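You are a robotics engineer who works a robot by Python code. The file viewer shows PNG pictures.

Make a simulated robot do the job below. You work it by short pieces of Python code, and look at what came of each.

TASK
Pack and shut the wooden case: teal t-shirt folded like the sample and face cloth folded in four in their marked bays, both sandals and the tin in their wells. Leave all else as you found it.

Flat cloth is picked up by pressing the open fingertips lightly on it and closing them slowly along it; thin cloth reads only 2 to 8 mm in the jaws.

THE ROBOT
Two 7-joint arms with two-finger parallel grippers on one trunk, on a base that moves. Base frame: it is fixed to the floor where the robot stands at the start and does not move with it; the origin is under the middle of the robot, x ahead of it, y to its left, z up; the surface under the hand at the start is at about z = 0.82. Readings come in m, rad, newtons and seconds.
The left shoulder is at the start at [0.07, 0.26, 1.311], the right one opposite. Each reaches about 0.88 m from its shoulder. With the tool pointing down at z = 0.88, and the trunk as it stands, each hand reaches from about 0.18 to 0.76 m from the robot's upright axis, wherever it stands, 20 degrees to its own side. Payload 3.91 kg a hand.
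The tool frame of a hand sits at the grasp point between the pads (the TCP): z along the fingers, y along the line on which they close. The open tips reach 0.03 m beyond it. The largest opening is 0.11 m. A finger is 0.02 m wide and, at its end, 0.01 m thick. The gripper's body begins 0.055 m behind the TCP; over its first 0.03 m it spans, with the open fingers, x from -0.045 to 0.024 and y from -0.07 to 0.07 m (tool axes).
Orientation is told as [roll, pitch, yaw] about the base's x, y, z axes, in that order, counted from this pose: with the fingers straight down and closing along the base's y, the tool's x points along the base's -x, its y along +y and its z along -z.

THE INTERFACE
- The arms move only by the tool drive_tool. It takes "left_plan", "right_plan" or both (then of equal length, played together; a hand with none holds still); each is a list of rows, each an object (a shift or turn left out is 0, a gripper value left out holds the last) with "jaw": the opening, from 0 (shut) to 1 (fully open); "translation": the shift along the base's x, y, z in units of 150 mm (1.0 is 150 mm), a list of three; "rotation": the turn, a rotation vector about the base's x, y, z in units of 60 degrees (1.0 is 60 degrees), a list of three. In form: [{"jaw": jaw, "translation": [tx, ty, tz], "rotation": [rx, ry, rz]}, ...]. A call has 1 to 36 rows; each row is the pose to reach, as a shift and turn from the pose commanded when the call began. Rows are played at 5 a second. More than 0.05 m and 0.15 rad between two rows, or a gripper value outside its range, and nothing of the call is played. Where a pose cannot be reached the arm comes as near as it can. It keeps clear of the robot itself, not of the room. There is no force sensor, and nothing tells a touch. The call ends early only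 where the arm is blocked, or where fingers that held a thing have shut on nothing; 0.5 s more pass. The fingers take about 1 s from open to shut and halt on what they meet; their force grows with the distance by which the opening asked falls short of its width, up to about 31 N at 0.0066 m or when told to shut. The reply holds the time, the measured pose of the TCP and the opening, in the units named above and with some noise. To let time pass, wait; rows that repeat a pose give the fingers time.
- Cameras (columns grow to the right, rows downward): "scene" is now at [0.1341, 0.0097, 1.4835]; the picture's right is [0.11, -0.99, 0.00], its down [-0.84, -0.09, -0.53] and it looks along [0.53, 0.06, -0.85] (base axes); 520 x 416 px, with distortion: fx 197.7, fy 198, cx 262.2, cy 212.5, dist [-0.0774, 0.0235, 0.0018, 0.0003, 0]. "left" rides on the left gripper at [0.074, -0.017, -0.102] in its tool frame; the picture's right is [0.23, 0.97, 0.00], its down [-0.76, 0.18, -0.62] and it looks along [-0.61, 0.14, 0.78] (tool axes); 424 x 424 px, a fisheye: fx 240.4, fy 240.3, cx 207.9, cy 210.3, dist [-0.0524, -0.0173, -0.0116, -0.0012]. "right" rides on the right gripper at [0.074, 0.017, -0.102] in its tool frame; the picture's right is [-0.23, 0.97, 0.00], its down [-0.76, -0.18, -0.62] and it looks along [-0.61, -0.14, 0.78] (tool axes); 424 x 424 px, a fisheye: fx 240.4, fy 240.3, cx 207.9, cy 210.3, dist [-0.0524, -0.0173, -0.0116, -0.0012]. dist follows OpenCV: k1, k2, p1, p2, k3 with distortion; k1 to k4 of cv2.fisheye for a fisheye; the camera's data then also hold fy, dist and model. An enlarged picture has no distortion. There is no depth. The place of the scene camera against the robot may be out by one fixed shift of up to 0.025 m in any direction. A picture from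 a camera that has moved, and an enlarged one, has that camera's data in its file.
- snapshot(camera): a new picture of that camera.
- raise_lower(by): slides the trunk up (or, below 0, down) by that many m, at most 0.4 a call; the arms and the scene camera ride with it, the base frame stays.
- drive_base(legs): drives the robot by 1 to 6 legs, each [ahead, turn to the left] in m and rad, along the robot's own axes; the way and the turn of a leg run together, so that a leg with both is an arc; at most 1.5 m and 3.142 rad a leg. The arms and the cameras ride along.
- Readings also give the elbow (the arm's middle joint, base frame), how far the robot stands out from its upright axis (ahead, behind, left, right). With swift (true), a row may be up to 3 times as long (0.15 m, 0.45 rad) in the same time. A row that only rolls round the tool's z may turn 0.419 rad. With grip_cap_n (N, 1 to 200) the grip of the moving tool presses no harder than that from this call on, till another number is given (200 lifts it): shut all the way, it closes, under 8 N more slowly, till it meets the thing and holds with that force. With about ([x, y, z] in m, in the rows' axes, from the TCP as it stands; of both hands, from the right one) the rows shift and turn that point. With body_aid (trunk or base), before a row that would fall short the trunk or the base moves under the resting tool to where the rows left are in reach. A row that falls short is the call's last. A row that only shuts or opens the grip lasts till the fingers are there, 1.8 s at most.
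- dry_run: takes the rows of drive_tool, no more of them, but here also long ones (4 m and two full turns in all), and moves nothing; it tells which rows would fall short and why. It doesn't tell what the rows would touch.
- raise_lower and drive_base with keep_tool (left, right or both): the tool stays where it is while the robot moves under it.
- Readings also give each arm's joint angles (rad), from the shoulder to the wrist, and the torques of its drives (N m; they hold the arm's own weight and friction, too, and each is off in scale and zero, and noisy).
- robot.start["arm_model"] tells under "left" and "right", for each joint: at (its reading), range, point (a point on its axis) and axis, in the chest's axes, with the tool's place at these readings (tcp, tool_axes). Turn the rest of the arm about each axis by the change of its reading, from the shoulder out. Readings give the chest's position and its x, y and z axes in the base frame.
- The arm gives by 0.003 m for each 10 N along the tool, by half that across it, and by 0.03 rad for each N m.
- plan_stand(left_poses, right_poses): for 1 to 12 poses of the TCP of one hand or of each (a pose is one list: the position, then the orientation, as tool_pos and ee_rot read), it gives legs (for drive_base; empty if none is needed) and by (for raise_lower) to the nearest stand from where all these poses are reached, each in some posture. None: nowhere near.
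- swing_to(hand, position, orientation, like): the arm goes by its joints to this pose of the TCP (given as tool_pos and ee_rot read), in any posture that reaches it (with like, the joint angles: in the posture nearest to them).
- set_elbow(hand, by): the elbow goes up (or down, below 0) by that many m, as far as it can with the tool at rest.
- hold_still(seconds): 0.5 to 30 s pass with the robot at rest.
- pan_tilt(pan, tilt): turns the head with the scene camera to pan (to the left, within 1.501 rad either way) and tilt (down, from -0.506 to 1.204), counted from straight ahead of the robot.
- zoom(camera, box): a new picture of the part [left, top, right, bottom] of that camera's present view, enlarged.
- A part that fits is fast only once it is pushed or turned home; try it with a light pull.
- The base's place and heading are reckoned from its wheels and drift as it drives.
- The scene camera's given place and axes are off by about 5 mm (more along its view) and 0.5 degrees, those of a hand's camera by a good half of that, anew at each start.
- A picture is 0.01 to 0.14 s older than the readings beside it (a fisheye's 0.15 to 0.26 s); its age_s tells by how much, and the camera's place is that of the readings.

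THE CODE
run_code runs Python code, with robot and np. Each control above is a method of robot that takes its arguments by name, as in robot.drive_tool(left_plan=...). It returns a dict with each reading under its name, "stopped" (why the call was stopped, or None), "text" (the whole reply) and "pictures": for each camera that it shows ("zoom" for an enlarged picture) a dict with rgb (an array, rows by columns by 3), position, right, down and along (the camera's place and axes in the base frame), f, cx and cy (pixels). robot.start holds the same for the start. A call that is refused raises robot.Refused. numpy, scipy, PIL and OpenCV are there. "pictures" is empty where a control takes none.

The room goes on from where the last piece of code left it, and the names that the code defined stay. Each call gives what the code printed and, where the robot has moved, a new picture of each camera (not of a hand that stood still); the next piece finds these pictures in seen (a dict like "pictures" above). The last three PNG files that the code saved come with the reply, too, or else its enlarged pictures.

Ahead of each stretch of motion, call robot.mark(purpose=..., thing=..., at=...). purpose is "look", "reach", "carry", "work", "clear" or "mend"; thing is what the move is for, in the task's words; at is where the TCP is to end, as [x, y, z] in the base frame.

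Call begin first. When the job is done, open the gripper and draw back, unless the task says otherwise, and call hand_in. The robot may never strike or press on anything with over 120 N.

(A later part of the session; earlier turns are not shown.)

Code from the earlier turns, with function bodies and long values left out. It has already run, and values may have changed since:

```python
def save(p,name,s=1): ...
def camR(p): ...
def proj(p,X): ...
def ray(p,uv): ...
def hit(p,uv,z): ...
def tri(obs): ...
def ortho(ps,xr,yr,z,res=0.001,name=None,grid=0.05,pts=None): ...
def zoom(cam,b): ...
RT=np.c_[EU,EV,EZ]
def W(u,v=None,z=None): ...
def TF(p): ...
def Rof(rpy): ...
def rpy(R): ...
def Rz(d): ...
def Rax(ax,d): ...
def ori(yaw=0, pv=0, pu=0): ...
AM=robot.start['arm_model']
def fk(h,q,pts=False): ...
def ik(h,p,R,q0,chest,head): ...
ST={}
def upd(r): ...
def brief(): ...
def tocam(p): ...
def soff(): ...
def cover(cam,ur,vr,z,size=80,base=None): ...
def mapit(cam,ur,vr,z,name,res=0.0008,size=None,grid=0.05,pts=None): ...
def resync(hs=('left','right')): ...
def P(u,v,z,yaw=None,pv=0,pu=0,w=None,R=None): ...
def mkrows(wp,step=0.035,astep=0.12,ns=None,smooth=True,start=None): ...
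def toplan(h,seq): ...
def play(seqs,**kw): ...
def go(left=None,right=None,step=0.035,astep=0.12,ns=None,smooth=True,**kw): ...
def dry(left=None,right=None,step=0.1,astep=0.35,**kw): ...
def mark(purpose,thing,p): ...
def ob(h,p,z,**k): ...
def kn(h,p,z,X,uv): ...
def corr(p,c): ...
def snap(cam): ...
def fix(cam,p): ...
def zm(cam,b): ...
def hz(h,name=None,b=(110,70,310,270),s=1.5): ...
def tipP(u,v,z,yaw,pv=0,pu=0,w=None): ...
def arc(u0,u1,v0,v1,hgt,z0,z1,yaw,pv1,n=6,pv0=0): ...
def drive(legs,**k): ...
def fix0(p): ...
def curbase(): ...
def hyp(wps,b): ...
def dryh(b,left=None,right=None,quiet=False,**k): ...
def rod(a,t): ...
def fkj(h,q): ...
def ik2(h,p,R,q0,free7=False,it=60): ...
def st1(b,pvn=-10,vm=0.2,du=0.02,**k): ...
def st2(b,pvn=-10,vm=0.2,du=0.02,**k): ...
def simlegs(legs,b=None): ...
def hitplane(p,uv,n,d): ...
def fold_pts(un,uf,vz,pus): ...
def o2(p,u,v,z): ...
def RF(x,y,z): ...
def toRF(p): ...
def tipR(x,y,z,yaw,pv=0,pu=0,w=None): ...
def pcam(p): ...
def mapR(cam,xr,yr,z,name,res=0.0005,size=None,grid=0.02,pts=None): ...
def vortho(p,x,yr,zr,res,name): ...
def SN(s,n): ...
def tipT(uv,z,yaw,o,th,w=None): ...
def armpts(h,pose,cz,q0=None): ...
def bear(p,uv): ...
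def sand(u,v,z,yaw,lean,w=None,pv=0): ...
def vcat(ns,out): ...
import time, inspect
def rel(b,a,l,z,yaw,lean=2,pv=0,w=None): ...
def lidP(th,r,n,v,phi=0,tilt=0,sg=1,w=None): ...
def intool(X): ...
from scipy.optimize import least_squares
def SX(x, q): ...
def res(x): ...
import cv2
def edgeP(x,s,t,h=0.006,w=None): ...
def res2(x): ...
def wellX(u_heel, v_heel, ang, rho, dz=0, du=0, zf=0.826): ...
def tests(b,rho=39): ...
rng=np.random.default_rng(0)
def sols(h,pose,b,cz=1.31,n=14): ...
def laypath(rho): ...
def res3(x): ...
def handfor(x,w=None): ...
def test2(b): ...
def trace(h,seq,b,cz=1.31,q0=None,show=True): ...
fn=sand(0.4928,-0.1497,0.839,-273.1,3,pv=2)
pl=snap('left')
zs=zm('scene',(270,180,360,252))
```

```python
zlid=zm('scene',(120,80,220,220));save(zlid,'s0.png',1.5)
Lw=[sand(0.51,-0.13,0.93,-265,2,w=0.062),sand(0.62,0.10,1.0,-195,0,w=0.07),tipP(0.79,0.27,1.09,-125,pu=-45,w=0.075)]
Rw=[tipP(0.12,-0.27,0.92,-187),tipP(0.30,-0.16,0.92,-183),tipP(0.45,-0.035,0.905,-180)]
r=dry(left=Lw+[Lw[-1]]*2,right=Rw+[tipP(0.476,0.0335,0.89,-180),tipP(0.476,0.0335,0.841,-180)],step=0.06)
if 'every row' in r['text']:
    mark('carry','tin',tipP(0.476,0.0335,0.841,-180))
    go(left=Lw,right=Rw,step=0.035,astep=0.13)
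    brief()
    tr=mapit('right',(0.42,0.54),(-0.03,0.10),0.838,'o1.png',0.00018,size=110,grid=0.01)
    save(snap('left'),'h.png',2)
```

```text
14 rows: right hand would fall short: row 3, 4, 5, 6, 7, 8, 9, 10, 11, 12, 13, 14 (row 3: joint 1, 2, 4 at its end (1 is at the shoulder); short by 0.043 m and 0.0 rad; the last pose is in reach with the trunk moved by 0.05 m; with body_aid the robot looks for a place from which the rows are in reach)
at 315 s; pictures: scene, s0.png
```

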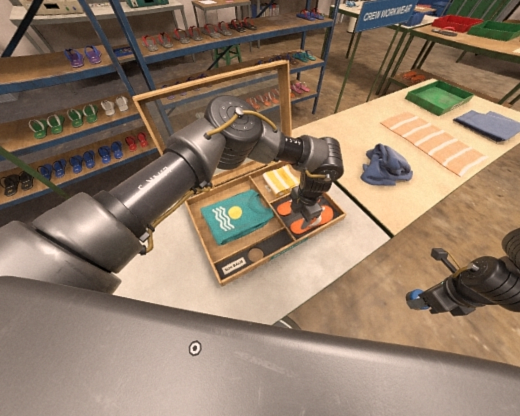

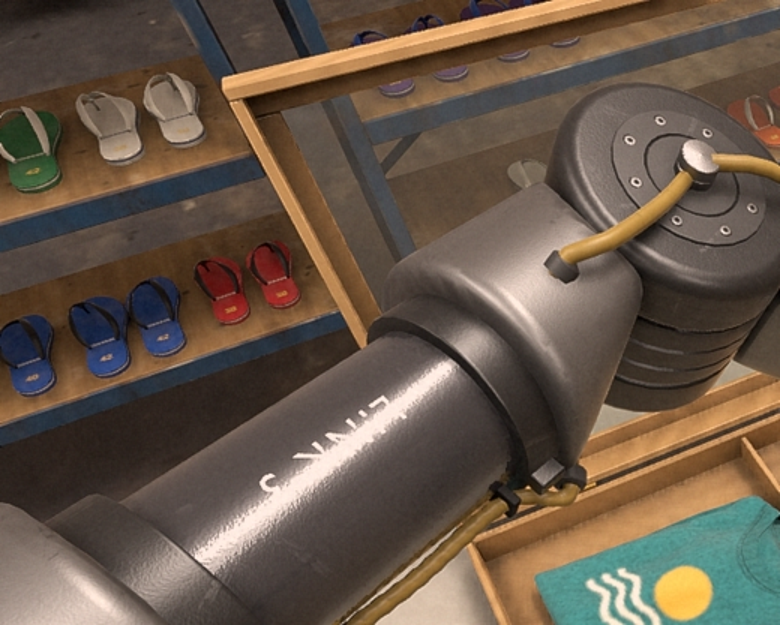

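```python
b0=curbase();print(b0,TF(ST['right_elbow']))
end=[tipP(0.45,-0.035,0.905,-180),tipP(0.476,0.0335,0.89,-180),tipP(0.476,0.0335,0.841,-180)]
paths={'a':[rel(b0,0.40,-0.42,0.91,-150,0),rel(b0,0.50,-0.25,0.91,-145,0),rel(b0,0.47,-0.08,0.91,-143,0)],
'b':[rel(b0,0.36,-0.50,0.91,-150,0),rel(b0,0.52,-0.35,0.92,-145,0),rel(b0,0.52,-0.12,0.92,-143,0)],
'c':[rel(b0,0.38,-0.40,0.89,-150,0),rel(b0,0.44,-0.25,0.89,-145,0),rel(b0,0.43,-0.10,0.90,-143,0)],
'd':[rel(b0,0.45,-0.45,0.92,-150,0),rel(b0,0.58,-0.28,0.92,-145,0),rel(b0,0.52,-0.08,0.92,-143,0)]}
for k,w in paths.items():
    print(k,[np.round(x[0],2).tolist() for x in w]);dry(left=[Lw[0],Lw[1],Lw[2],Lw[2],Lw[2],Lw[2]],right=w+end,step=0.06)
```

```text
(np.float64(0.12890555812541618), np.float64(0.20010676421444365), np.float64(-37.222022909496125)) [ 0.0572 -0.4124  1.414 ]
a [[0.19, -0.38, 0.94], [0.38, -0.3, 0.94], [0.45, -0.15, 0.94]]
18 rows: right hand would fall short: row 5, 6, 7, 8, 9, 10, 11, 12, 13, 14, 15, 16, 17, 18 (row 5: joint 1, 2 at its end (1 is at the shoulder); short by 0.008 m and 0.0 rad; the last pose is in reach with the trunk moved by 0.05 m; with body_aid the robot looks for a place from which the rows are in reach)
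b [[0.11, -0.42, 0.94], [0.33, -0.39, 0.95], [0.47, -0.21, 0.95]]
19 rows: right hand would fall short: row 8, 9, 10, 11, 12, 13, 14, 15, 16, 17, 18, 19 (row 8: joint 1, 2 at its end (1 is at the shoulder); short by 0.045 m and 0.035 rad; the last pose is in reach with the trunk moved by 0.05 m; with body_aid the robot looks for a place from which the rows are in reach)
c [[0.19, -0.35, 0.92], [0.33, -0.27, 0.92], [0.41, -0.14, 0.93]]
17 rows: right hand would fall short: row 3, 4, 5, 6, 7, 8, 9, 10, 11, 12, 13, 14, 15, 16, 17 (row 3: joint 1, 2 at its end (1 is at the shoulder); short by 0.017 m and 0.017 rad; the last pose is in reach with the trunk moved by 0.05 m; with body_aid the robot looks for a place from which the rows are in reach)
d [[0.22, -0.43, 0.95], [0.42, -0.37, 0.95], [0.49, -0.18, 0.95]]
20 rows: right hand would fall short: row 6, 7, 8, 9, 10, 11, 12, 13, 14, 15, 16, 17, 18, 19, 20 (row 6: joint 1, 2 at its end (1 is at the shoulder); short by 0.01 m and 0.0 rad; the last pose is in reach with the trunk moved by 0.05 m; with body_aid the robot looks for a place from which the rows are in reach)
at 315 s; pictures: scene
```

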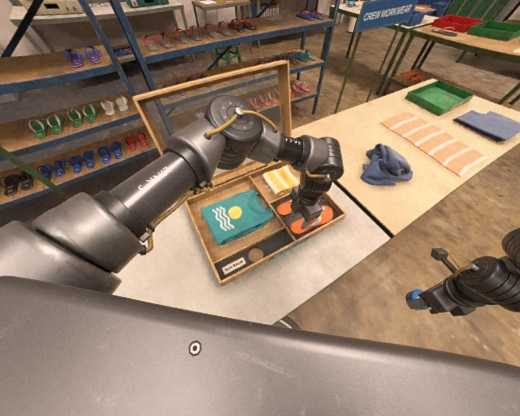

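```python
b0=curbase();ch=np.array([b0[0],b0[1],1.3084]);q0=np.array(ST['right_joint angles'])
def swingsim(q1):
    o=[]
    for t in np.linspace(0,1,11):
        x,R_,J,Ps=fkj('right',q0+(q1-q0)*t);X=Rz(b0[2])@x+ch;d=R_[:,2]
        o.append(np.r_[X,np.degrees(np.arccos(-d[2])),Rz(b0[2])@Ps[3]+ch])
    return np.array(o)
for tgt in (tipP(0.30,-0.16,0.93,-183),tipP(0.42,-0.06,0.93,-180)):
    S=sols('right',tgt,b0,1.3084,n=40);print(len(S))
    seenq=[]
    for m,q,e in sorted(S,key=lambda s:s[1][0]):
        if any(np.linalg.norm(q-x)<0.35 for x in seenq): continue
        seenq.append(q);o=swingsim(q)
        print(round(m,2),np.round(q,2),'elbow',np.round(e,2),'max tilt',round(o[:,3].max()),'z',round(o[:,2].min(),3),round(o[:,2].max(),3),'mid',np.round(o[5,:3],2))
```

```text
5
code157:6: RuntimeWarning: invalid value encountered in arccos
  o.append(np.r_[X,np.degrees(np.arccos(-d[2])),Rz(b0[2])@Ps[3]+ch])
Traceback (most recent call last):
  File "code157", line 14, in <module>
    print(round(m,2),np.round(q,2),'elbow',np.round(e,2),'max tilt',round(o[:,3].max()),'z',round(o[:,2].min(),3),round(o[:,2].max(),3),'mid',np.round(o[5,:3],2))
                                                                    ~~~~~^^^^^^^^^^^^^^
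ValueError: cannot convert float NaN to integer
at 315 s; pictures: none, as the robot has not moved
```

```python
def swingsim(q1):
    o=[]
    for t in np.linspace(0,1,11):
        x,R_,J,Ps=fkj('right',q0+(q1-q0)*t);X=Rz(b0[2])@x+ch;d=R_[:,2]
        o.append(np.r_[X,np.degrees(np.arccos(np.clip(-d[2],-1,1))),Rz(b0[2])@Ps[3]+ch])
    return np.array(o)
def allsols(h,pose,b,cz,n=60):
    ch=np.array([b[0],b[1],cz]);Rc=RT@Rz(b[2]);rg=np.array(AM[h]['range']);o=[]
    for k in range(n):
        q,e,Ps=ik2(h,Rz(b[2]).T@(pose[0]-ch),Rc.T@pose[1],rng.uniform(rg[:,0],rg[:,1])*0.8,it=80)
        if e<1e-3: o.append((np.minimum(q-rg[:,0],rg[:,1]-q).min(),q,(Ps@Rz(b[2]).T+ch)[3]))
    return o
import warnings;warnings.filterwarnings('ignore')
for tgt in (tipP(0.30,-0.16,0.93,-183),tipP(0.42,-0.06,0.93,-180)):
    S=allsols('right',tgt,b0,1.3084);print(len(S))
    seenq=[]
    for m,q,e in sorted(S,key=lambda s:s[1][0]):
        if any(np.linalg.norm(q-x)<0.3 for x in seenq): continue
        seenq.append(q);o=swingsim(q)
        print(round(m,2),np.round(q,2),'elbow',np.round(e,2),'max tilt',round(o[:,3].max()),'z',round(o[:,2].min(),3),round(o[:,2].max(),3),'mid',np.round(o[5,:3],2))
```

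```text
10
0.02 [ 1.46  0.47 -1.79  2.34 -1.44 -0.26 -0.31] elbow [ 0.22 -0.37  1.26] max tilt 27 z 0.893 0.967 mid [ 0.09 -0.21  0.9 ]
0.18 [ 1.59  0.43 -2.    2.33 -1.25 -0.27 -0.31] elbow [ 0.23 -0.37  1.3 ] max tilt 31 z 0.897 0.967 mid [ 0.12 -0.2   0.9 ]
0.18 [ 1.73  0.36 -2.2   2.33 -1.04 -0.27 -0.31] elbow [ 0.25 -0.35  1.35] max tilt 36 z 0.898 0.967 mid [ 0.14 -0.18  0.9 ]
14
0.02 [ 1.46  0.06 -1.74  1.94 -1.44 -0.17 -0.34] elbow [ 0.33 -0.27  1.26] max tilt 34 z 0.85 0.96 mid [ 0.15 -0.21  0.85]
0.16 [ 1.93 -0.2  -2.41  2.   -0.61  0.01 -0.18] elbow [ 0.36 -0.19  1.42] max tilt 56 z 0.884 0.96 mid [ 0.27 -0.13  0.89]
at 315 s; pictures: none, as the robot has not moved
```

```python
tgt=tipP(0.32,-0.17,0.94,-183)
q,e,_=ik2('right',Rz(b0[2]).T@(tgt[0]-ch),(RT@Rz(b0[2])).T@tgt[1],[1.59,0.43,-2.,2.33,-1.25,-0.27,-0.31]);print(np.round(q,2),e);print(np.round(swingsim(q),3))
r=dry(left=Lw,step=0.06)
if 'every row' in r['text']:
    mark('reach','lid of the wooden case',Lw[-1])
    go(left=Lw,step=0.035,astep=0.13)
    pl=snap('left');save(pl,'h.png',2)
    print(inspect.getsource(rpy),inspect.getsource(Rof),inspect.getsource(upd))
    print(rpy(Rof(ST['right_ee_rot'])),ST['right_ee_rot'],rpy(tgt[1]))
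```

```text
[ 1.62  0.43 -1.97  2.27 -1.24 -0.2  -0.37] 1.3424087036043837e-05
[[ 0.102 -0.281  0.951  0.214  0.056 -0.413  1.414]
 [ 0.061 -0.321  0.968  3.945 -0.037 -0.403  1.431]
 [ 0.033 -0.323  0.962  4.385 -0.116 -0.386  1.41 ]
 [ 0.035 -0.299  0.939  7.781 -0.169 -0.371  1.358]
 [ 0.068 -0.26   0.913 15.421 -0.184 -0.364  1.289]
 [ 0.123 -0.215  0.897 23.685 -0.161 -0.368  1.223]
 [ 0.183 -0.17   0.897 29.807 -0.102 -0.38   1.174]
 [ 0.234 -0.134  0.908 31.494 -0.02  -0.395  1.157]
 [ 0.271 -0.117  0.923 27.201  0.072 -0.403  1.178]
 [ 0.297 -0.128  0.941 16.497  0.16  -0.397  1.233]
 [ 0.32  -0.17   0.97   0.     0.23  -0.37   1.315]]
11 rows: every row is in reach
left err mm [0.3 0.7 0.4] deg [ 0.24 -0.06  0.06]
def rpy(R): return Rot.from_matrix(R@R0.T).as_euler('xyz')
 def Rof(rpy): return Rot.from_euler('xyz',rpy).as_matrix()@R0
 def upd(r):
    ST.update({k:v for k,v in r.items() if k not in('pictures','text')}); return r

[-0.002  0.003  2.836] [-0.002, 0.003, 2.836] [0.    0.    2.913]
at 321 s; pictures: scene, left, h.png
```

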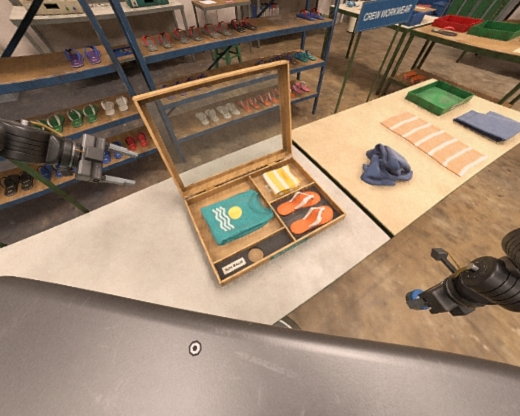

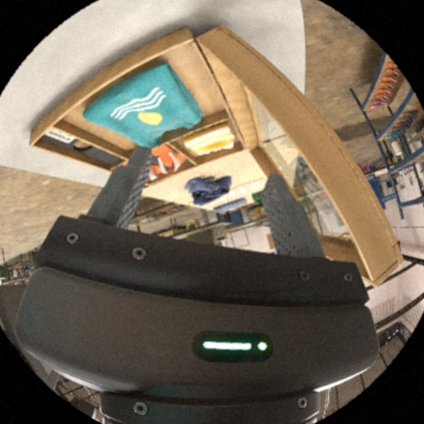

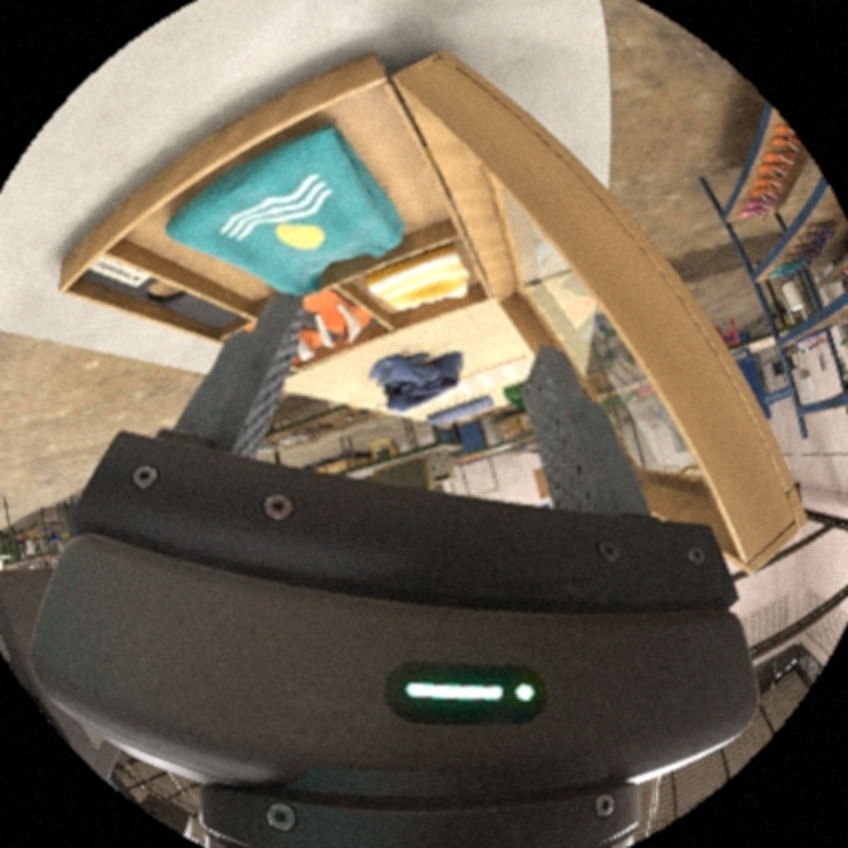

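```python
ts=mapit('scene',(0.40,0.85),(-0.40,0.22),0.84,'o2.png',0.0005,size=80,grid=0.05)
mark('carry','tin',tipP(0.476,0.0335,0.841,-180))
r=upd(robot.swing_to(hand='right',position=[float(x) for x in W(tgt[0])],orientation=[float(x) for x in rpy(tgt[1])],like=[float(x) for x in q]));resync(['right'])
brief()
if not r['stopped']:
    w=[tipP(0.455,-0.035,0.90,-180)]
    rr=dry(right=w+end[1:],step=0.05)
    if 'every row' in rr['text']:
        go(right=w,step=0.035)
        tr=mapit('right',(0.42,0.54),(-0.03,0.10),0.838,'o1.png',0.00018,size=110,grid=0.01)
```

```text
Traceback (most recent call last):
  File "code160", line 3, in <module>
    r=upd(robot.swing_to(hand='right',position=[float(x) for x in W(tgt[0])],orientation=[float(x) for x in rpy(tgt[1])],like=[float(x) for x in q]));resync(['right'])
          ~~~~~~~~~~~~~~^^^^^^^^^^^^^^^^^^^^^^^^^^^^^^^^^^^^^^^^^^^^^^^^^^^^^^^^^^^^^^^^^^^^^^^^^^^^^^^^^^^^^^^^^^^^^^^^^^^^^^^^^^^^^^^^^^^^^^^^^^^^
Refused: it found no way there; nothing moved
at 321 s; pictures: scene, o2.png
```

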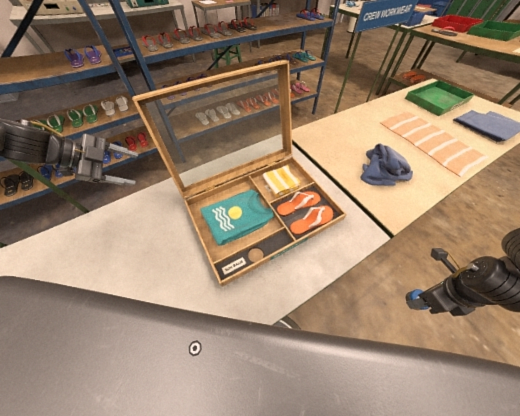

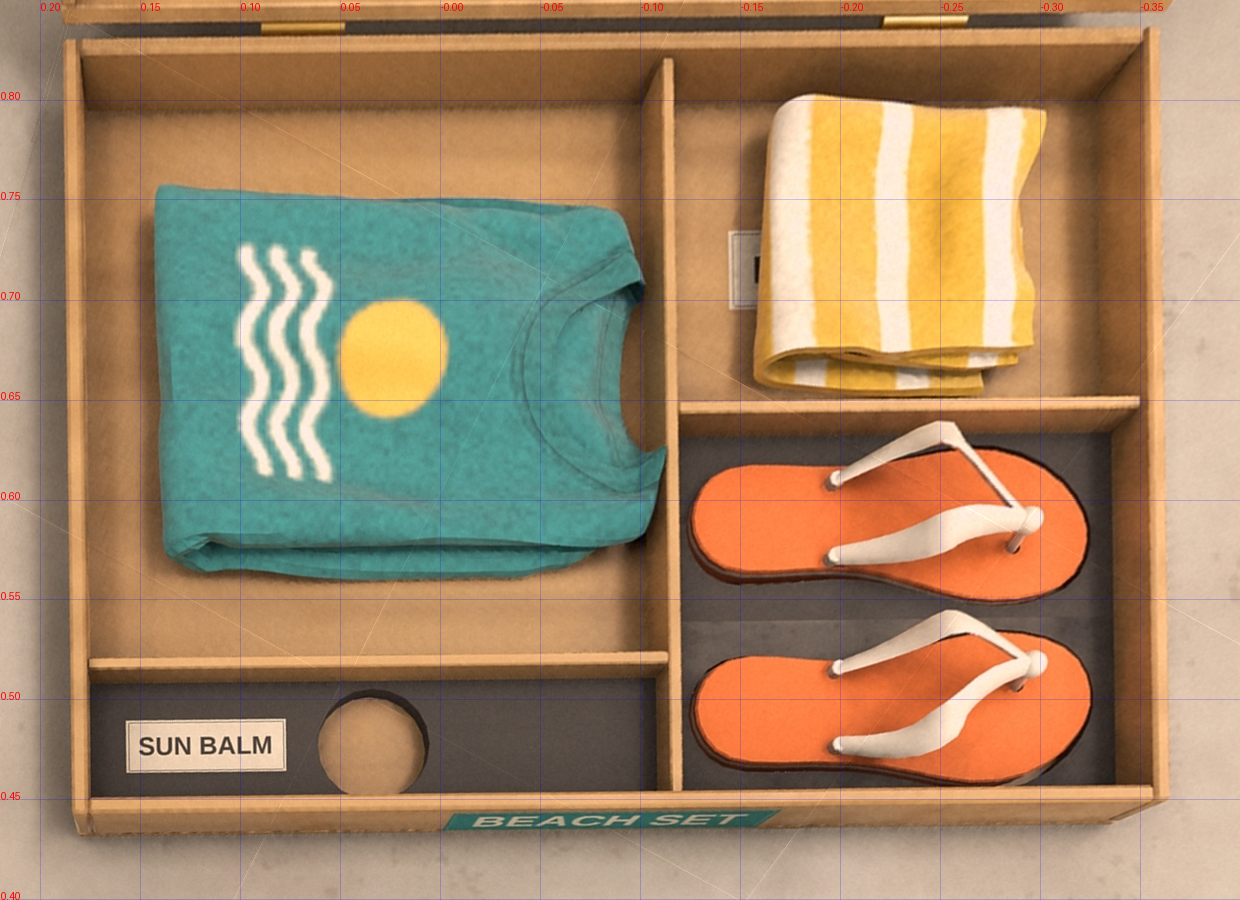

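```python
best=[]
for (u,v,z) in [(0.32,-0.17,0.98),(0.32,-0.17,1.02),(0.30,-0.24,0.96),(0.36,-0.24,0.97),(0.28,-0.28,0.95),(0.38,-0.14,1.0),(0.36,-0.2,1.0)]:
    t_=tipP(u,v,z,-183)
    for seed in ([1.59,0.43,-2.,2.33,-1.25,-0.27,-0.31],[1.8,0.4,-2.3,2.2,-1.0,-0.2,-0.3],[1.4,0.6,-1.7,2.2,-1.35,-0.2,-0.3]):
        q,e,_=ik2('right',Rz(b0[2]).T@(t_[0]-ch),(RT@Rz(b0[2])).T@t_[1],seed)
        if e<1e-3:
            o=swingsim(q);print((u,v,z),np.round(q,2),'tilt',round(o[:,3].max()),'zmin',round(o[:,2].min(),3),'zmax',round(o[:,2].max(),3),np.round(o[5,:2],2))
```

```text
(0.32, -0.17, 0.98) [ 1.72  0.44 -1.93  2.33 -1.26 -0.1  -0.32] tilt 34 zmin 0.918 zmax 1.01 [ 0.14 -0.21]
(0.32, -0.17, 0.98) [ 1.9   0.35 -2.2   2.33 -0.99 -0.11 -0.32] tilt 41 zmin 0.922 zmax 1.01 [ 0.17 -0.19]
(0.32, -0.17, 0.98) [ 1.59  0.47 -1.74  2.33 -1.45 -0.1  -0.32] tilt 30 zmin 0.917 zmax 1.01 [ 0.12 -0.22]
(0.32, -0.17, 1.02) [ 1.82  0.45 -1.88  2.38 -1.27  0.01 -0.28] tilt 37 zmin 0.94 zmax 1.05 [ 0.16 -0.21]
(0.32, -0.17, 1.02) [ 2.    0.37 -2.16  2.37 -1.   -0.   -0.29] tilt 43 zmin 0.941 zmax 1.05 [ 0.19 -0.19]
(0.32, -0.17, 1.02) [ 1.69  0.48 -1.7   2.38 -1.45  0.02 -0.27] tilt 33 zmin 0.938 zmax 1.05 [ 0.14 -0.22]
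(0.3, -0.24, 0.96) [ 1.69  0.65 -1.98  2.25 -1.24 -0.13 -0.61] tilt 27 zmin 0.907 zmax 0.99 [ 0.1  -0.26]
(0.3, -0.24, 0.96) [ 1.88  0.55 -2.3   2.25 -0.96 -0.12 -0.6 ] tilt 34 zmin 0.907 zmax 0.99 [ 0.13 -0.23]
(0.3, -0.24, 0.96) [ 1.53  0.69 -1.73  2.24 -1.45 -0.14 -0.62] tilt 22 zmin 0.907 zmax 0.99 [ 0.08 -0.27]
(0.36, -0.24, 0.97) [ 1.71  0.53 -1.95  2.06 -1.24 -0.04 -0.67] tilt 29 zmin 0.892 zmax 1.0 [ 0.12 -0.27]
(0.36, -0.24, 0.97) [ 1.89  0.44 -2.25  2.07 -0.97  0.01 -0.63] tilt 36 zmin 0.894 zmax 1.0 [ 0.15 -0.24]
(0.36, -0.24, 0.97) [ 1.56  0.57 -1.71  2.04 -1.44 -0.08 -0.69] tilt 24 zmin 0.891 zmax 1.0 [ 0.1  -0.29]
(0.28, -0.28, 0.95) [ 1.68  0.77 -2.01  2.19 -1.23 -0.14 -0.79] tilt 22 zmin 0.902 zmax 0.98 [ 0.08 -0.28]
(0.28, -0.28, 0.95) [ 1.89  0.66 -2.35  2.2  -0.95 -0.12 -0.77] tilt 30 zmin 0.898 zmax 0.98 [ 0.11 -0.25]
(0.28, -0.28, 0.95) [ 1.5   0.81 -1.73  2.19 -1.43 -0.16 -0.8 ] tilt 18 zmin 0.907 zmax 0.98 [ 0.06 -0.3 ]
(0.38, -0.14, 1.0) [ 1.75  0.29 -1.88  2.17 -1.26  0.01 -0.32] tilt 38 zmin 0.91 zmax 1.03 [ 0.17 -0.22]
(0.38, -0.14, 1.0) [ 1.92  0.22 -2.12  2.18 -1.    0.03 -0.3 ] tilt 44 zmin 0.918 zmax 1.03 [ 0.21 -0.2 ]
(0.38, -0.14, 1.0) [ 1.63  0.32 -1.7   2.16 -1.45 -0.01 -0.33] tilt 34 zmin 0.906 zmax 1.03 [ 0.15 -0.23]
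(0.36, -0.2, 1.0) [ 1.77  0.46 -1.91  2.16 -1.26  0.01 -0.49] tilt 33 zmin 0.913 zmax 1.03 [ 0.15 -0.24]
(0.36, -0.2, 1.0) [ 1.95  0.38 -2.19  2.17 -0.99  0.03 -0.47] tilt 40 zmin 0.916 zmax 1.03 [ 0.18 -0.22]
(0.36, -0.2, 1.0) [ 1.64  0.49 -1.71  2.16 -1.45 -0.01 -0.5 ] tilt 29 zmin 0.912 zmax 1.03 [ 0.13 -0.26]
at 321 s; pictures: none, as the robot has not moved
```

```python
tgt=tipP(0.32,-0.17,0.985,-183)
q,e,_=ik2('right',Rz(b0[2]).T@(tgt[0]-ch),(RT@Rz(b0[2])).T@tgt[1],[1.75,0.43,-1.96,2.33,-1.22,-0.1,-0.32])
try:
    r=upd(robot.swing_to(hand='right',position=[float(x) for x in W(tgt[0])],orientation=[float(x) for x in rpy(tgt[1])],like=[float(x) for x in q]));resync(['right'])
    brief()
    if not r['stopped']:
        w=[tipP(0.455,-0.035,0.90,-180)]
        rr=dry(right=w+end[1:],step=0.05)
        if 'every row' in rr['text']:
            go(right=w,step=0.035)
            tr=mapit('right',(0.42,0.54),(-0.03,0.10),0.838,'o1.png',0.00018,size=110,grid=0.01)
except robot.Refused as ex: print('refused',ex)
```

```text
refused it found no way there; nothing moved
at 321 s; pictures: scene
```

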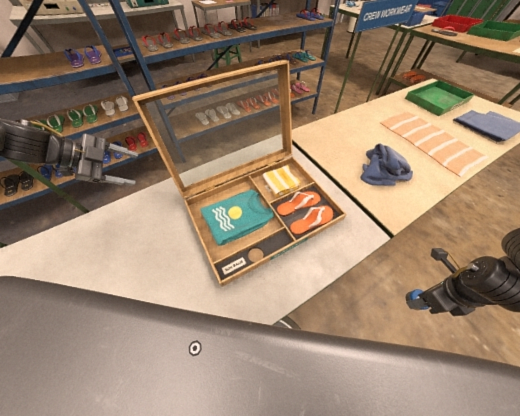

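```python
cands=[]
for (a,l,z) in [(0.30,-0.45,0.94),(0.36,-0.45,0.95),(0.40,-0.40,0.95),(0.33,-0.38,0.95),(0.42,-0.32,0.96)]:
    t_=rel(b0,a,l,z,-148,0)
    for seed in ([0.3,1.2,-0.7,2.2,-1.0,-0.3,-1.0],[0.9,1.1,-1.2,2.2,-1.2,-0.3,-1.0],[1.3,1.0,-1.6,2.2,-1.3,-0.2,-0.9],[1.7,0.9,-2.1,2.2,-1.1,-0.2,-0.9]):
        q,e,Ps=ik2('right',Rz(b0[2]).T@(t_[0]-ch),(RT@Rz(b0[2])).T@t_[1],seed)
        if e<1e-3:
            o=swingsim(q);cands.append((t_,q));print(len(cands)-1,(a,l,z),np.round(t_[0],2),np.round(q,2),'tilt',round(o[:,3].max()),'zmin',round(o[:,2].min(),3),'zmax',round(o[:,2].max(),3),np.round(o[5,:2],2))
```

```text
0 (0.3, -0.45, 0.94) [ 0.1  -0.34  0.97] [ 1.06  1.41 -1.32  2.34 -1.45 -0.23 -1.22] tilt 10 zmin 0.951 zmax 1.0 [-0.   -0.36]
1 (0.3, -0.45, 0.94) [ 0.1  -0.34  0.97] [ 1.06  1.41 -1.32  2.34 -1.45 -0.23 -1.22] tilt 10 zmin 0.951 zmax 1.0 [-0.   -0.36]
2 (0.3, -0.45, 0.94) [ 0.1  -0.34  0.97] [ 1.33  1.41 -1.63  2.34 -1.38 -0.23 -1.22] tilt 11 zmin 0.951 zmax 1.004 [-0.01 -0.35]
3 (0.3, -0.45, 0.94) [ 0.1  -0.34  0.97] [ 1.82  1.38 -2.21  2.34 -1.25 -0.24 -1.22] tilt 11 zmin 0.94 zmax 1.006 [-0.02 -0.34]
4 (0.36, -0.45, 0.95) [ 0.14 -0.38  0.98] [ 1.35  1.29 -1.55  2.17 -1.45 -0.16 -1.27] tilt 11 zmin 0.948 zmax 0.998 [-0.   -0.38]
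5 (0.36, -0.45, 0.95) [ 0.14 -0.38  0.98] [ 1.35  1.29 -1.55  2.17 -1.45 -0.16 -1.27] tilt 11 zmin 0.948 zmax 0.998 [-0.   -0.38]
6 (0.36, -0.45, 0.95) [ 0.14 -0.38  0.98] [ 1.4   1.29 -1.61  2.17 -1.43 -0.15 -1.26] tilt 11 zmin 0.947 zmax 0.999 [-0.   -0.37]
7 (0.36, -0.45, 0.95) [ 0.14 -0.38  0.98] [ 1.83  1.25 -2.18  2.18 -1.23 -0.13 -1.25] tilt 10 zmin 0.928 zmax 0.998 [-0.   -0.35]
8 (0.4, -0.4, 0.95) [ 0.21 -0.36  0.98] [ 1.44  1.11 -1.64  2.12 -1.44 -0.15 -1.13] tilt 9 zmin 0.926 zmax 0.988 [ 0.02 -0.36]
9 (0.4, -0.4, 0.95) [ 0.21 -0.36  0.98] [ 1.43  1.11 -1.63  2.12 -1.45 -0.15 -1.13] tilt 9 zmin 0.926 zmax 0.988 [ 0.02 -0.36]
10 (0.4, -0.4, 0.95) [ 0.21 -0.36  0.98] [ 1.44  1.11 -1.63  2.12 -1.45 -0.15 -1.13] tilt 9 zmin 0.926 zmax 0.988 [ 0.02 -0.36]
11 (0.4, -0.4, 0.95) [ 0.21 -0.36  0.98] [ 1.79  1.06 -2.14  2.13 -1.19 -0.11 -1.1 ] tilt 15 zmin 0.911 zmax 0.988 [ 0.03 -0.33]
12 (0.33, -0.38, 0.95) [ 0.16 -0.3   0.98] [ 1.43  1.16 -1.69  2.41 -1.45 -0.22 -0.89] tilt 9 zmin 0.942 zmax 0.991 [ 0.02 -0.31]
13 (0.33, -0.38, 0.95) [ 0.16 -0.3   0.98] [ 1.44  1.16 -1.69  2.41 -1.45 -0.22 -0.89] tilt 9 zmin 0.942 zmax 0.991 [ 0.02 -0.31]
14 (0.33, -0.38, 0.95) [ 0.16 -0.3   0.98] [ 1.44  1.16 -1.69  2.41 -1.45 -0.22 -0.89] tilt 9 zmin 0.942 zmax 0.991 [ 0.02 -0.31]
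15 (0.33, -0.38, 0.95) [ 0.16 -0.3   0.98] [ 1.78  1.1  -2.17  2.4  -1.22 -0.23 -0.9 ] tilt 15 zmin 0.93 zmax 0.991 [ 0.03 -0.29]
16 (0.42, -0.32, 0.96) [ 0.27 -0.31  0.99] [ 1.51  0.88 -1.7   2.15 -1.45 -0.12 -0.87] tilt 15 zmin 0.913 zmax 0.99 [ 0.05 -0.32]
17 (0.42, -0.32, 0.96) [ 0.27 -0.31  0.99] [ 1.52  0.88 -1.71  2.15 -1.44 -0.12 -0.87] tilt 16 zmin 0.913 zmax 0.99 [ 0.05 -0.32]
18 (0.42, -0.32, 0.96) [ 0.27 -0.31  0.99] [ 1.51  0.89 -1.7   2.15 -1.45 -0.12 -0.87] tilt 15 zmin 0.913 zmax 0.99 [ 0.05 -0.32]
19 (0.42, -0.32, 0.96) [ 0.27 -0.31  0.99] [ 1.77  0.83 -2.09  2.16 -1.19 -0.09 -0.85] tilt 22 zmin 0.906 zmax 0.99 [ 0.07 -0.29]
at 321 s; pictures: none, as the robot has not moved
```

```python
done=False
for i in (19,15,11,7,3,16,8,4,2):
    t_,q=cands[i]
    try:
        r=upd(robot.swing_to(hand='right',position=[float(x) for x in W(t_[0])],orientation=[float(x) for x in rpy(t_[1])],like=[float(x) for x in q]));resync(['right']);done=True;print('took',i);break
    except robot.Refused as ex: print(i,'refused',ex)
if done:
    brief()
    if not r['stopped']:
        w=[tipP(0.34,-0.17,0.925,-183),tipP(0.455,-0.035,0.90,-180)]
        rr=dry(right=w+end[1:],step=0.05)
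        if 'every row' in rr['text']:
            go(right=w,step=0.035)
            tr=mapit('right',(0.42,0.54),(-0.03,0.10),0.838,'o1.png',0.00018,size=110,grid=0.01)
```

```text
took 19
left uvz [0.7901 0.292  1.1114] rpy [  29.7  -35.2 -134.7] w 0.0762 q [1.763, 1.538, -1.784, 1.854, -0.866, 0.414, 0.503] tq [9.18, -2.98, 8.85, 0.4, 1.31, 0.31, 0.04]
right uvz [ 0.27   -0.3088  0.9898] rpy [ -0.1  -0.1 174.6] w 0.0503 q [1.751, 0.836, -2.068, 2.155, -1.201, -0.094, -0.853] tq [23.97, -2.27, 8.52, 0.23, 0.24, -0.02, 0.0]
base uv [0.1292 0.2007] head -37.0 chest z 1.3094 t 327.0 stopped None
11 rows: every row is in reach
right err mm [-0.3  0.6  0. ] deg [ 0.17 -0.11  0.21]
at 330 s; pictures: scene, right, o1.png
```

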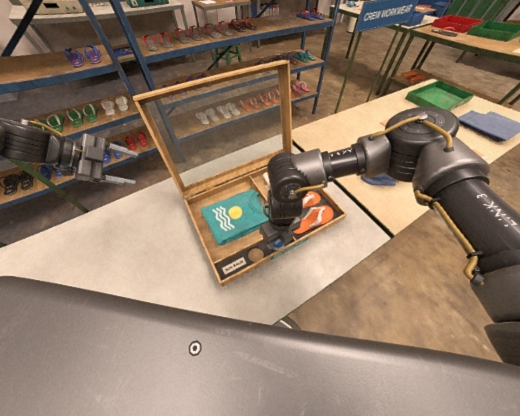

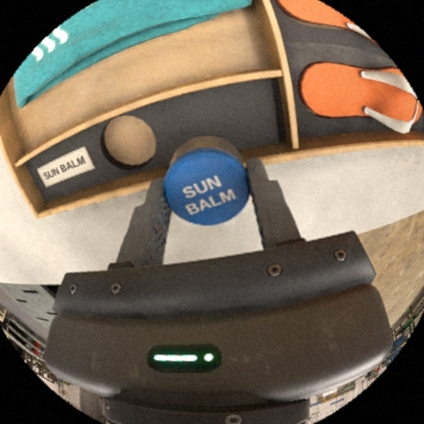

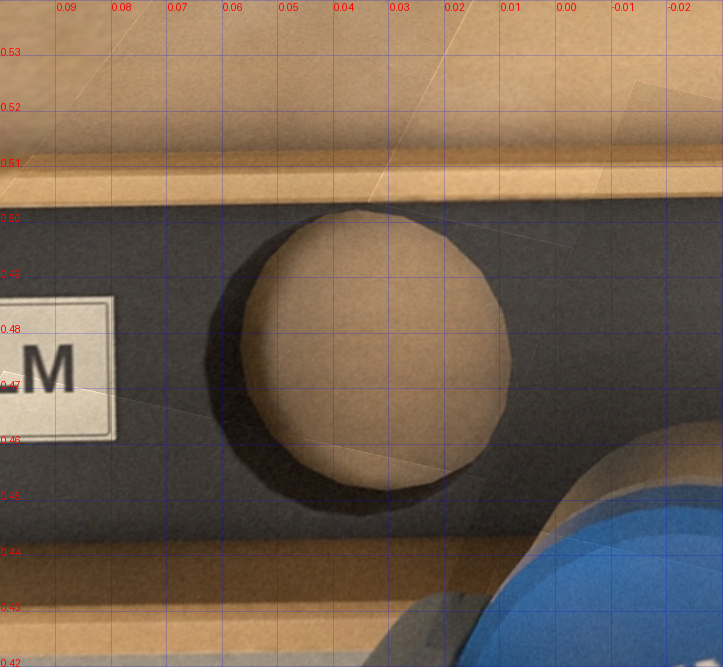

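```python
zt=zm('right',(150,120,265,235));pt=TF(ST['right_tool_pos'])
ortho([zt],(pt[0]-0.04,pt[0]+0.04),(pt[1]-0.04,pt[1]+0.04),pt[2]-0.03+0.0135,0.00012,'o2.png',0.01,None);print(pt)
rgb=zt['rgb'].astype(int);m=((rgb[...,2]-rgb[...,0])>35).astype(np.uint8)
m=cv2.morphologyEx(m,cv2.MORPH_CLOSE,np.ones((25,25),np.uint8));c=max(cv2.findContours(m,cv2.RETR_EXTERNAL,cv2.CHAIN_APPROX_NONE)[0],key=len)[:,0]
X=hit(zt,c.astype(float),pt[2]-0.03+0.013);k=X[:,0]<pt[0]+0.005
f=least_squares(lambda a:np.hypot(X[k,0]-a[0],X[k,1]-a[1])-a[2],[pt[0],pt[1],0.025]);print('tin centre - tcp',f.x[:2]-pt[:2],'r',f.x[2])
```

```text
[ 0.4547 -0.0344  0.93  ]
tin centre - tcp [-0.0017  0.0005] r 0.024184925719629706
at 330 s; pictures: o2.png
```

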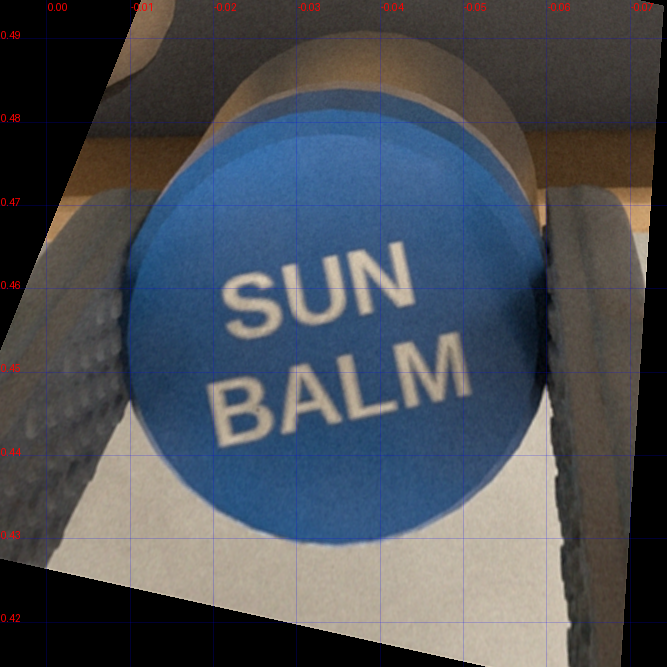

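```python
go(right=[tipP(0.473,0.022,0.89,-180),tipP(0.4762,0.0334,0.868,-180),tipP(0.4762,0.0334,0.8455,-180)],step=0.02,ns=[3,3,5])
brief()
hz('right','h.png',(130,100,290,260),2)
save(zm('scene',(225,225,290,277)),'s.png',2)
```

```text
right err mm [-1.5  1.4  1.8] deg [ 0.29 -0.23  0.27]
left uvz [0.7897 0.2926 1.1115] rpy [  29.7  -35.2 -134.7] w 0.0762 q [1.763, 1.538, -1.784, 1.854, -0.864, 0.414, 0.501] tq [9.03, -3.07, 8.21, 0.09, 1.28, 0.37, 0.03]
right uvz [0.4747 0.0348 0.8773] rpy [  -0.3    0.2 -179.7] w 0.0505 q [1.414, -0.271, -2.021, 1.539, -1.152, -0.14, -0.412] tq [25.44, -1.16, 7.61, -0.84, 0.25, -0.48, 0.11]
base uv [0.1292 0.2008] head -37.0 chest z 1.3095 t 332.5 stopped None
at 333 s; pictures: scene, right, h.png, s.png
```

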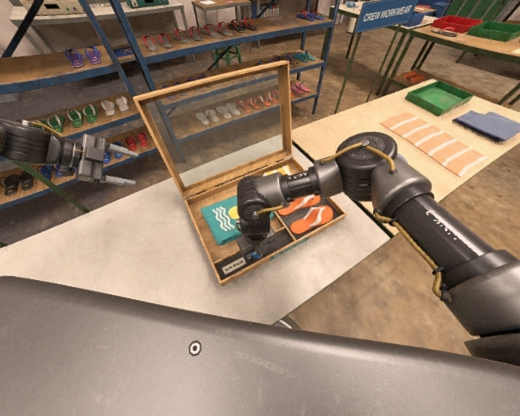

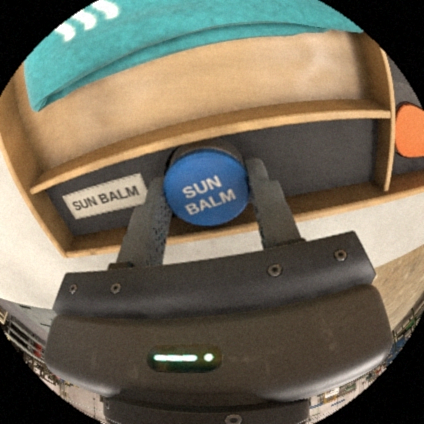

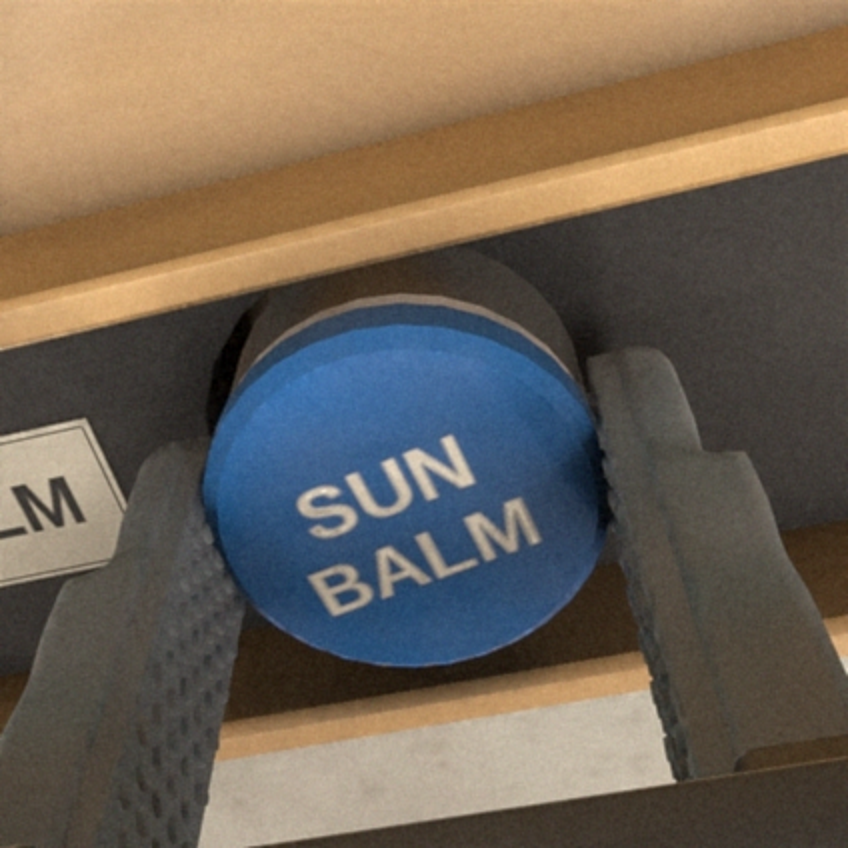

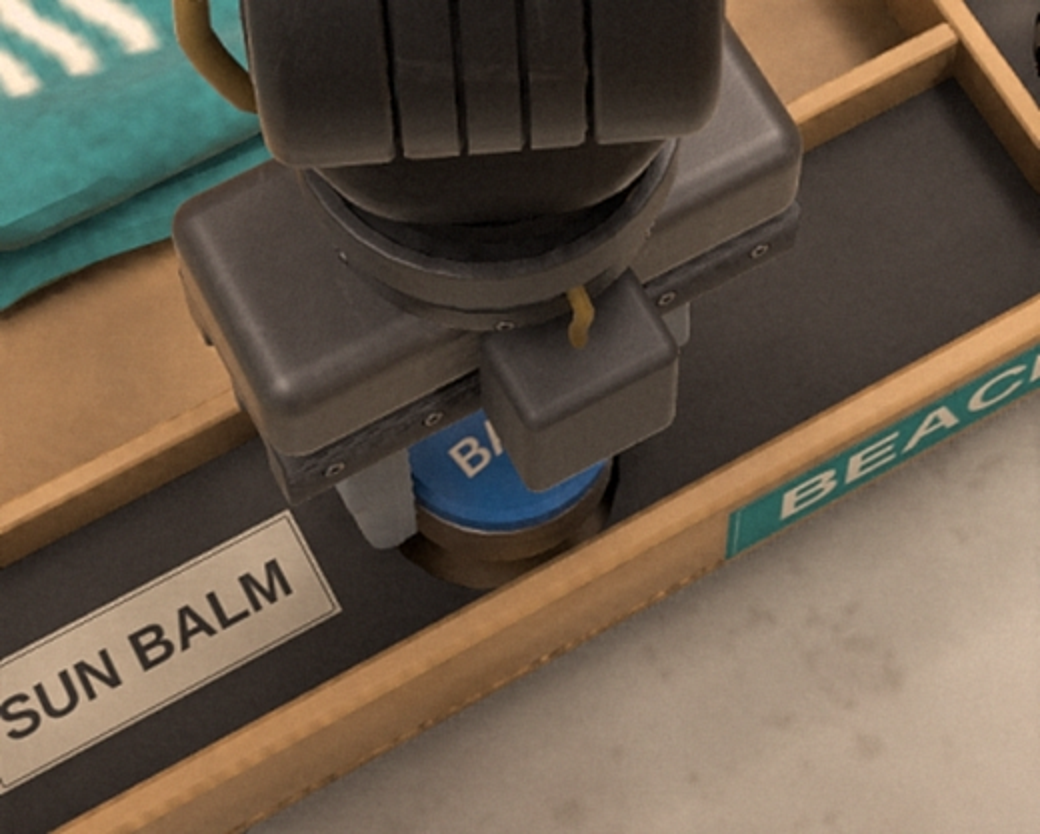

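```python
out=tipP(0.30,-0.16,0.95,-170,w=0.075)
w=[tipP(0.4752,0.034,0.8478,-180,w=0.064),tipP(0.474,0.033,0.885,-180,w=0.068),tipP(0.42,-0.04,0.93,-177,w=0.075),out]
r=dry(right=w,step=0.05)
mark('clear','tin',out)
go(right=w,step=0.03,ns=[4,3,0,0])
brief()
save(zm('scene',(215,225,295,289)),'s.png',2)
ts=mapit('scene',(0.40,0.85),(-0.40,0.22),0.845,'o2.png',0.0005,size=80,grid=0.05)
```

```text
9 rows: every row is in reach
right err mm [-0.3 -0.2  0.1] deg [-0.09 -0.13 -0.11]
left uvz [0.7908 0.2925 1.111 ] rpy [  29.7  -35.2 -134.7] w 0.0762 q [1.737, 1.538, -1.758, 1.854, -0.866, 0.412, 0.501] tq [9.03, -2.57, 8.73, 0.34, 1.34, 0.35, 0.08]
right uvz [ 0.2997 -0.1602  0.9801] rpy [   0.1    0.1 -170.1] w 0.0735 q [1.702, 0.405, -2.07, 2.37, -1.166, -0.229, -0.506] tq [25.58, -0.21, 7.32, 0.77, 0.19, 0.05, -0.01]
base uv [0.1292 0.2008] head -37.0 chest z 1.31 t 337.2 stopped None
at 337 s; pictures: scene, right, s.png, o2.png
```

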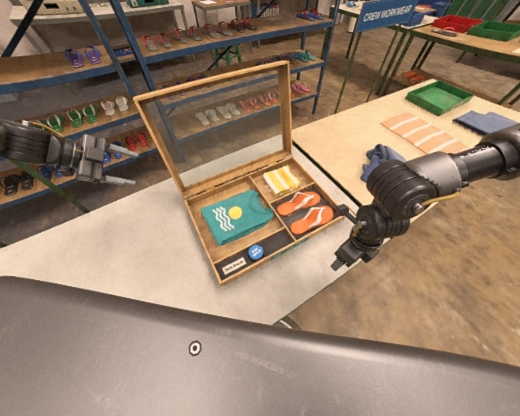

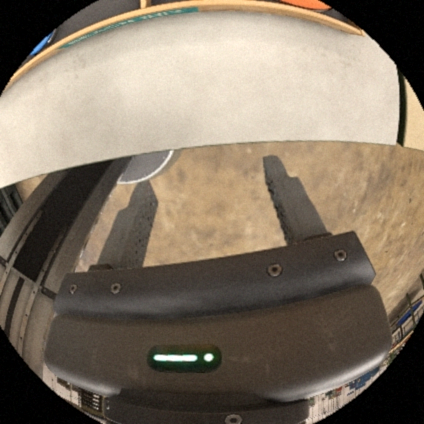

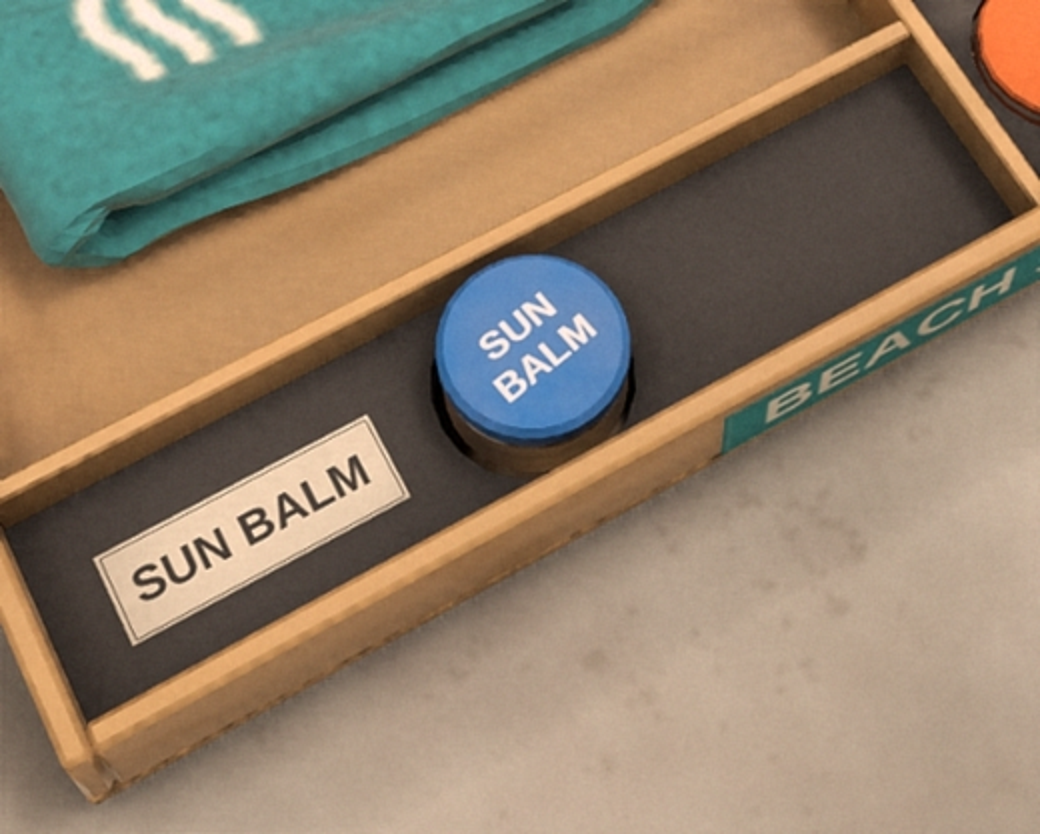

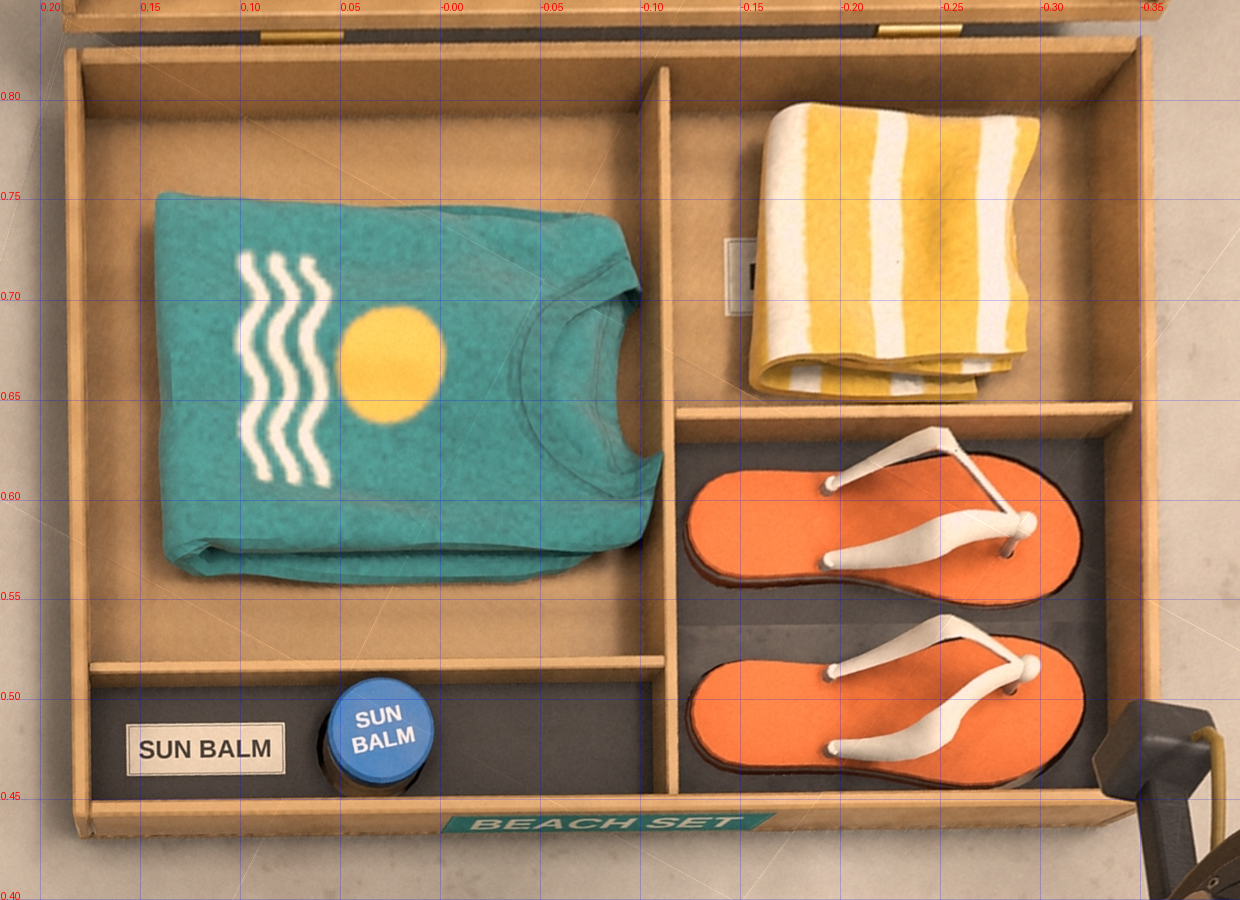

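```python
zs=zm('scene',(236,236,276,268));save(zs,'s.png',2)
zr=zm('right',(15,15,85,85));save(zr,'h.png',2)
zl=zm('left',(45,110,115,180));save(zl,'l.png',2)
```

```text
at 337 s; pictures: s.png, h.png, l.png
```

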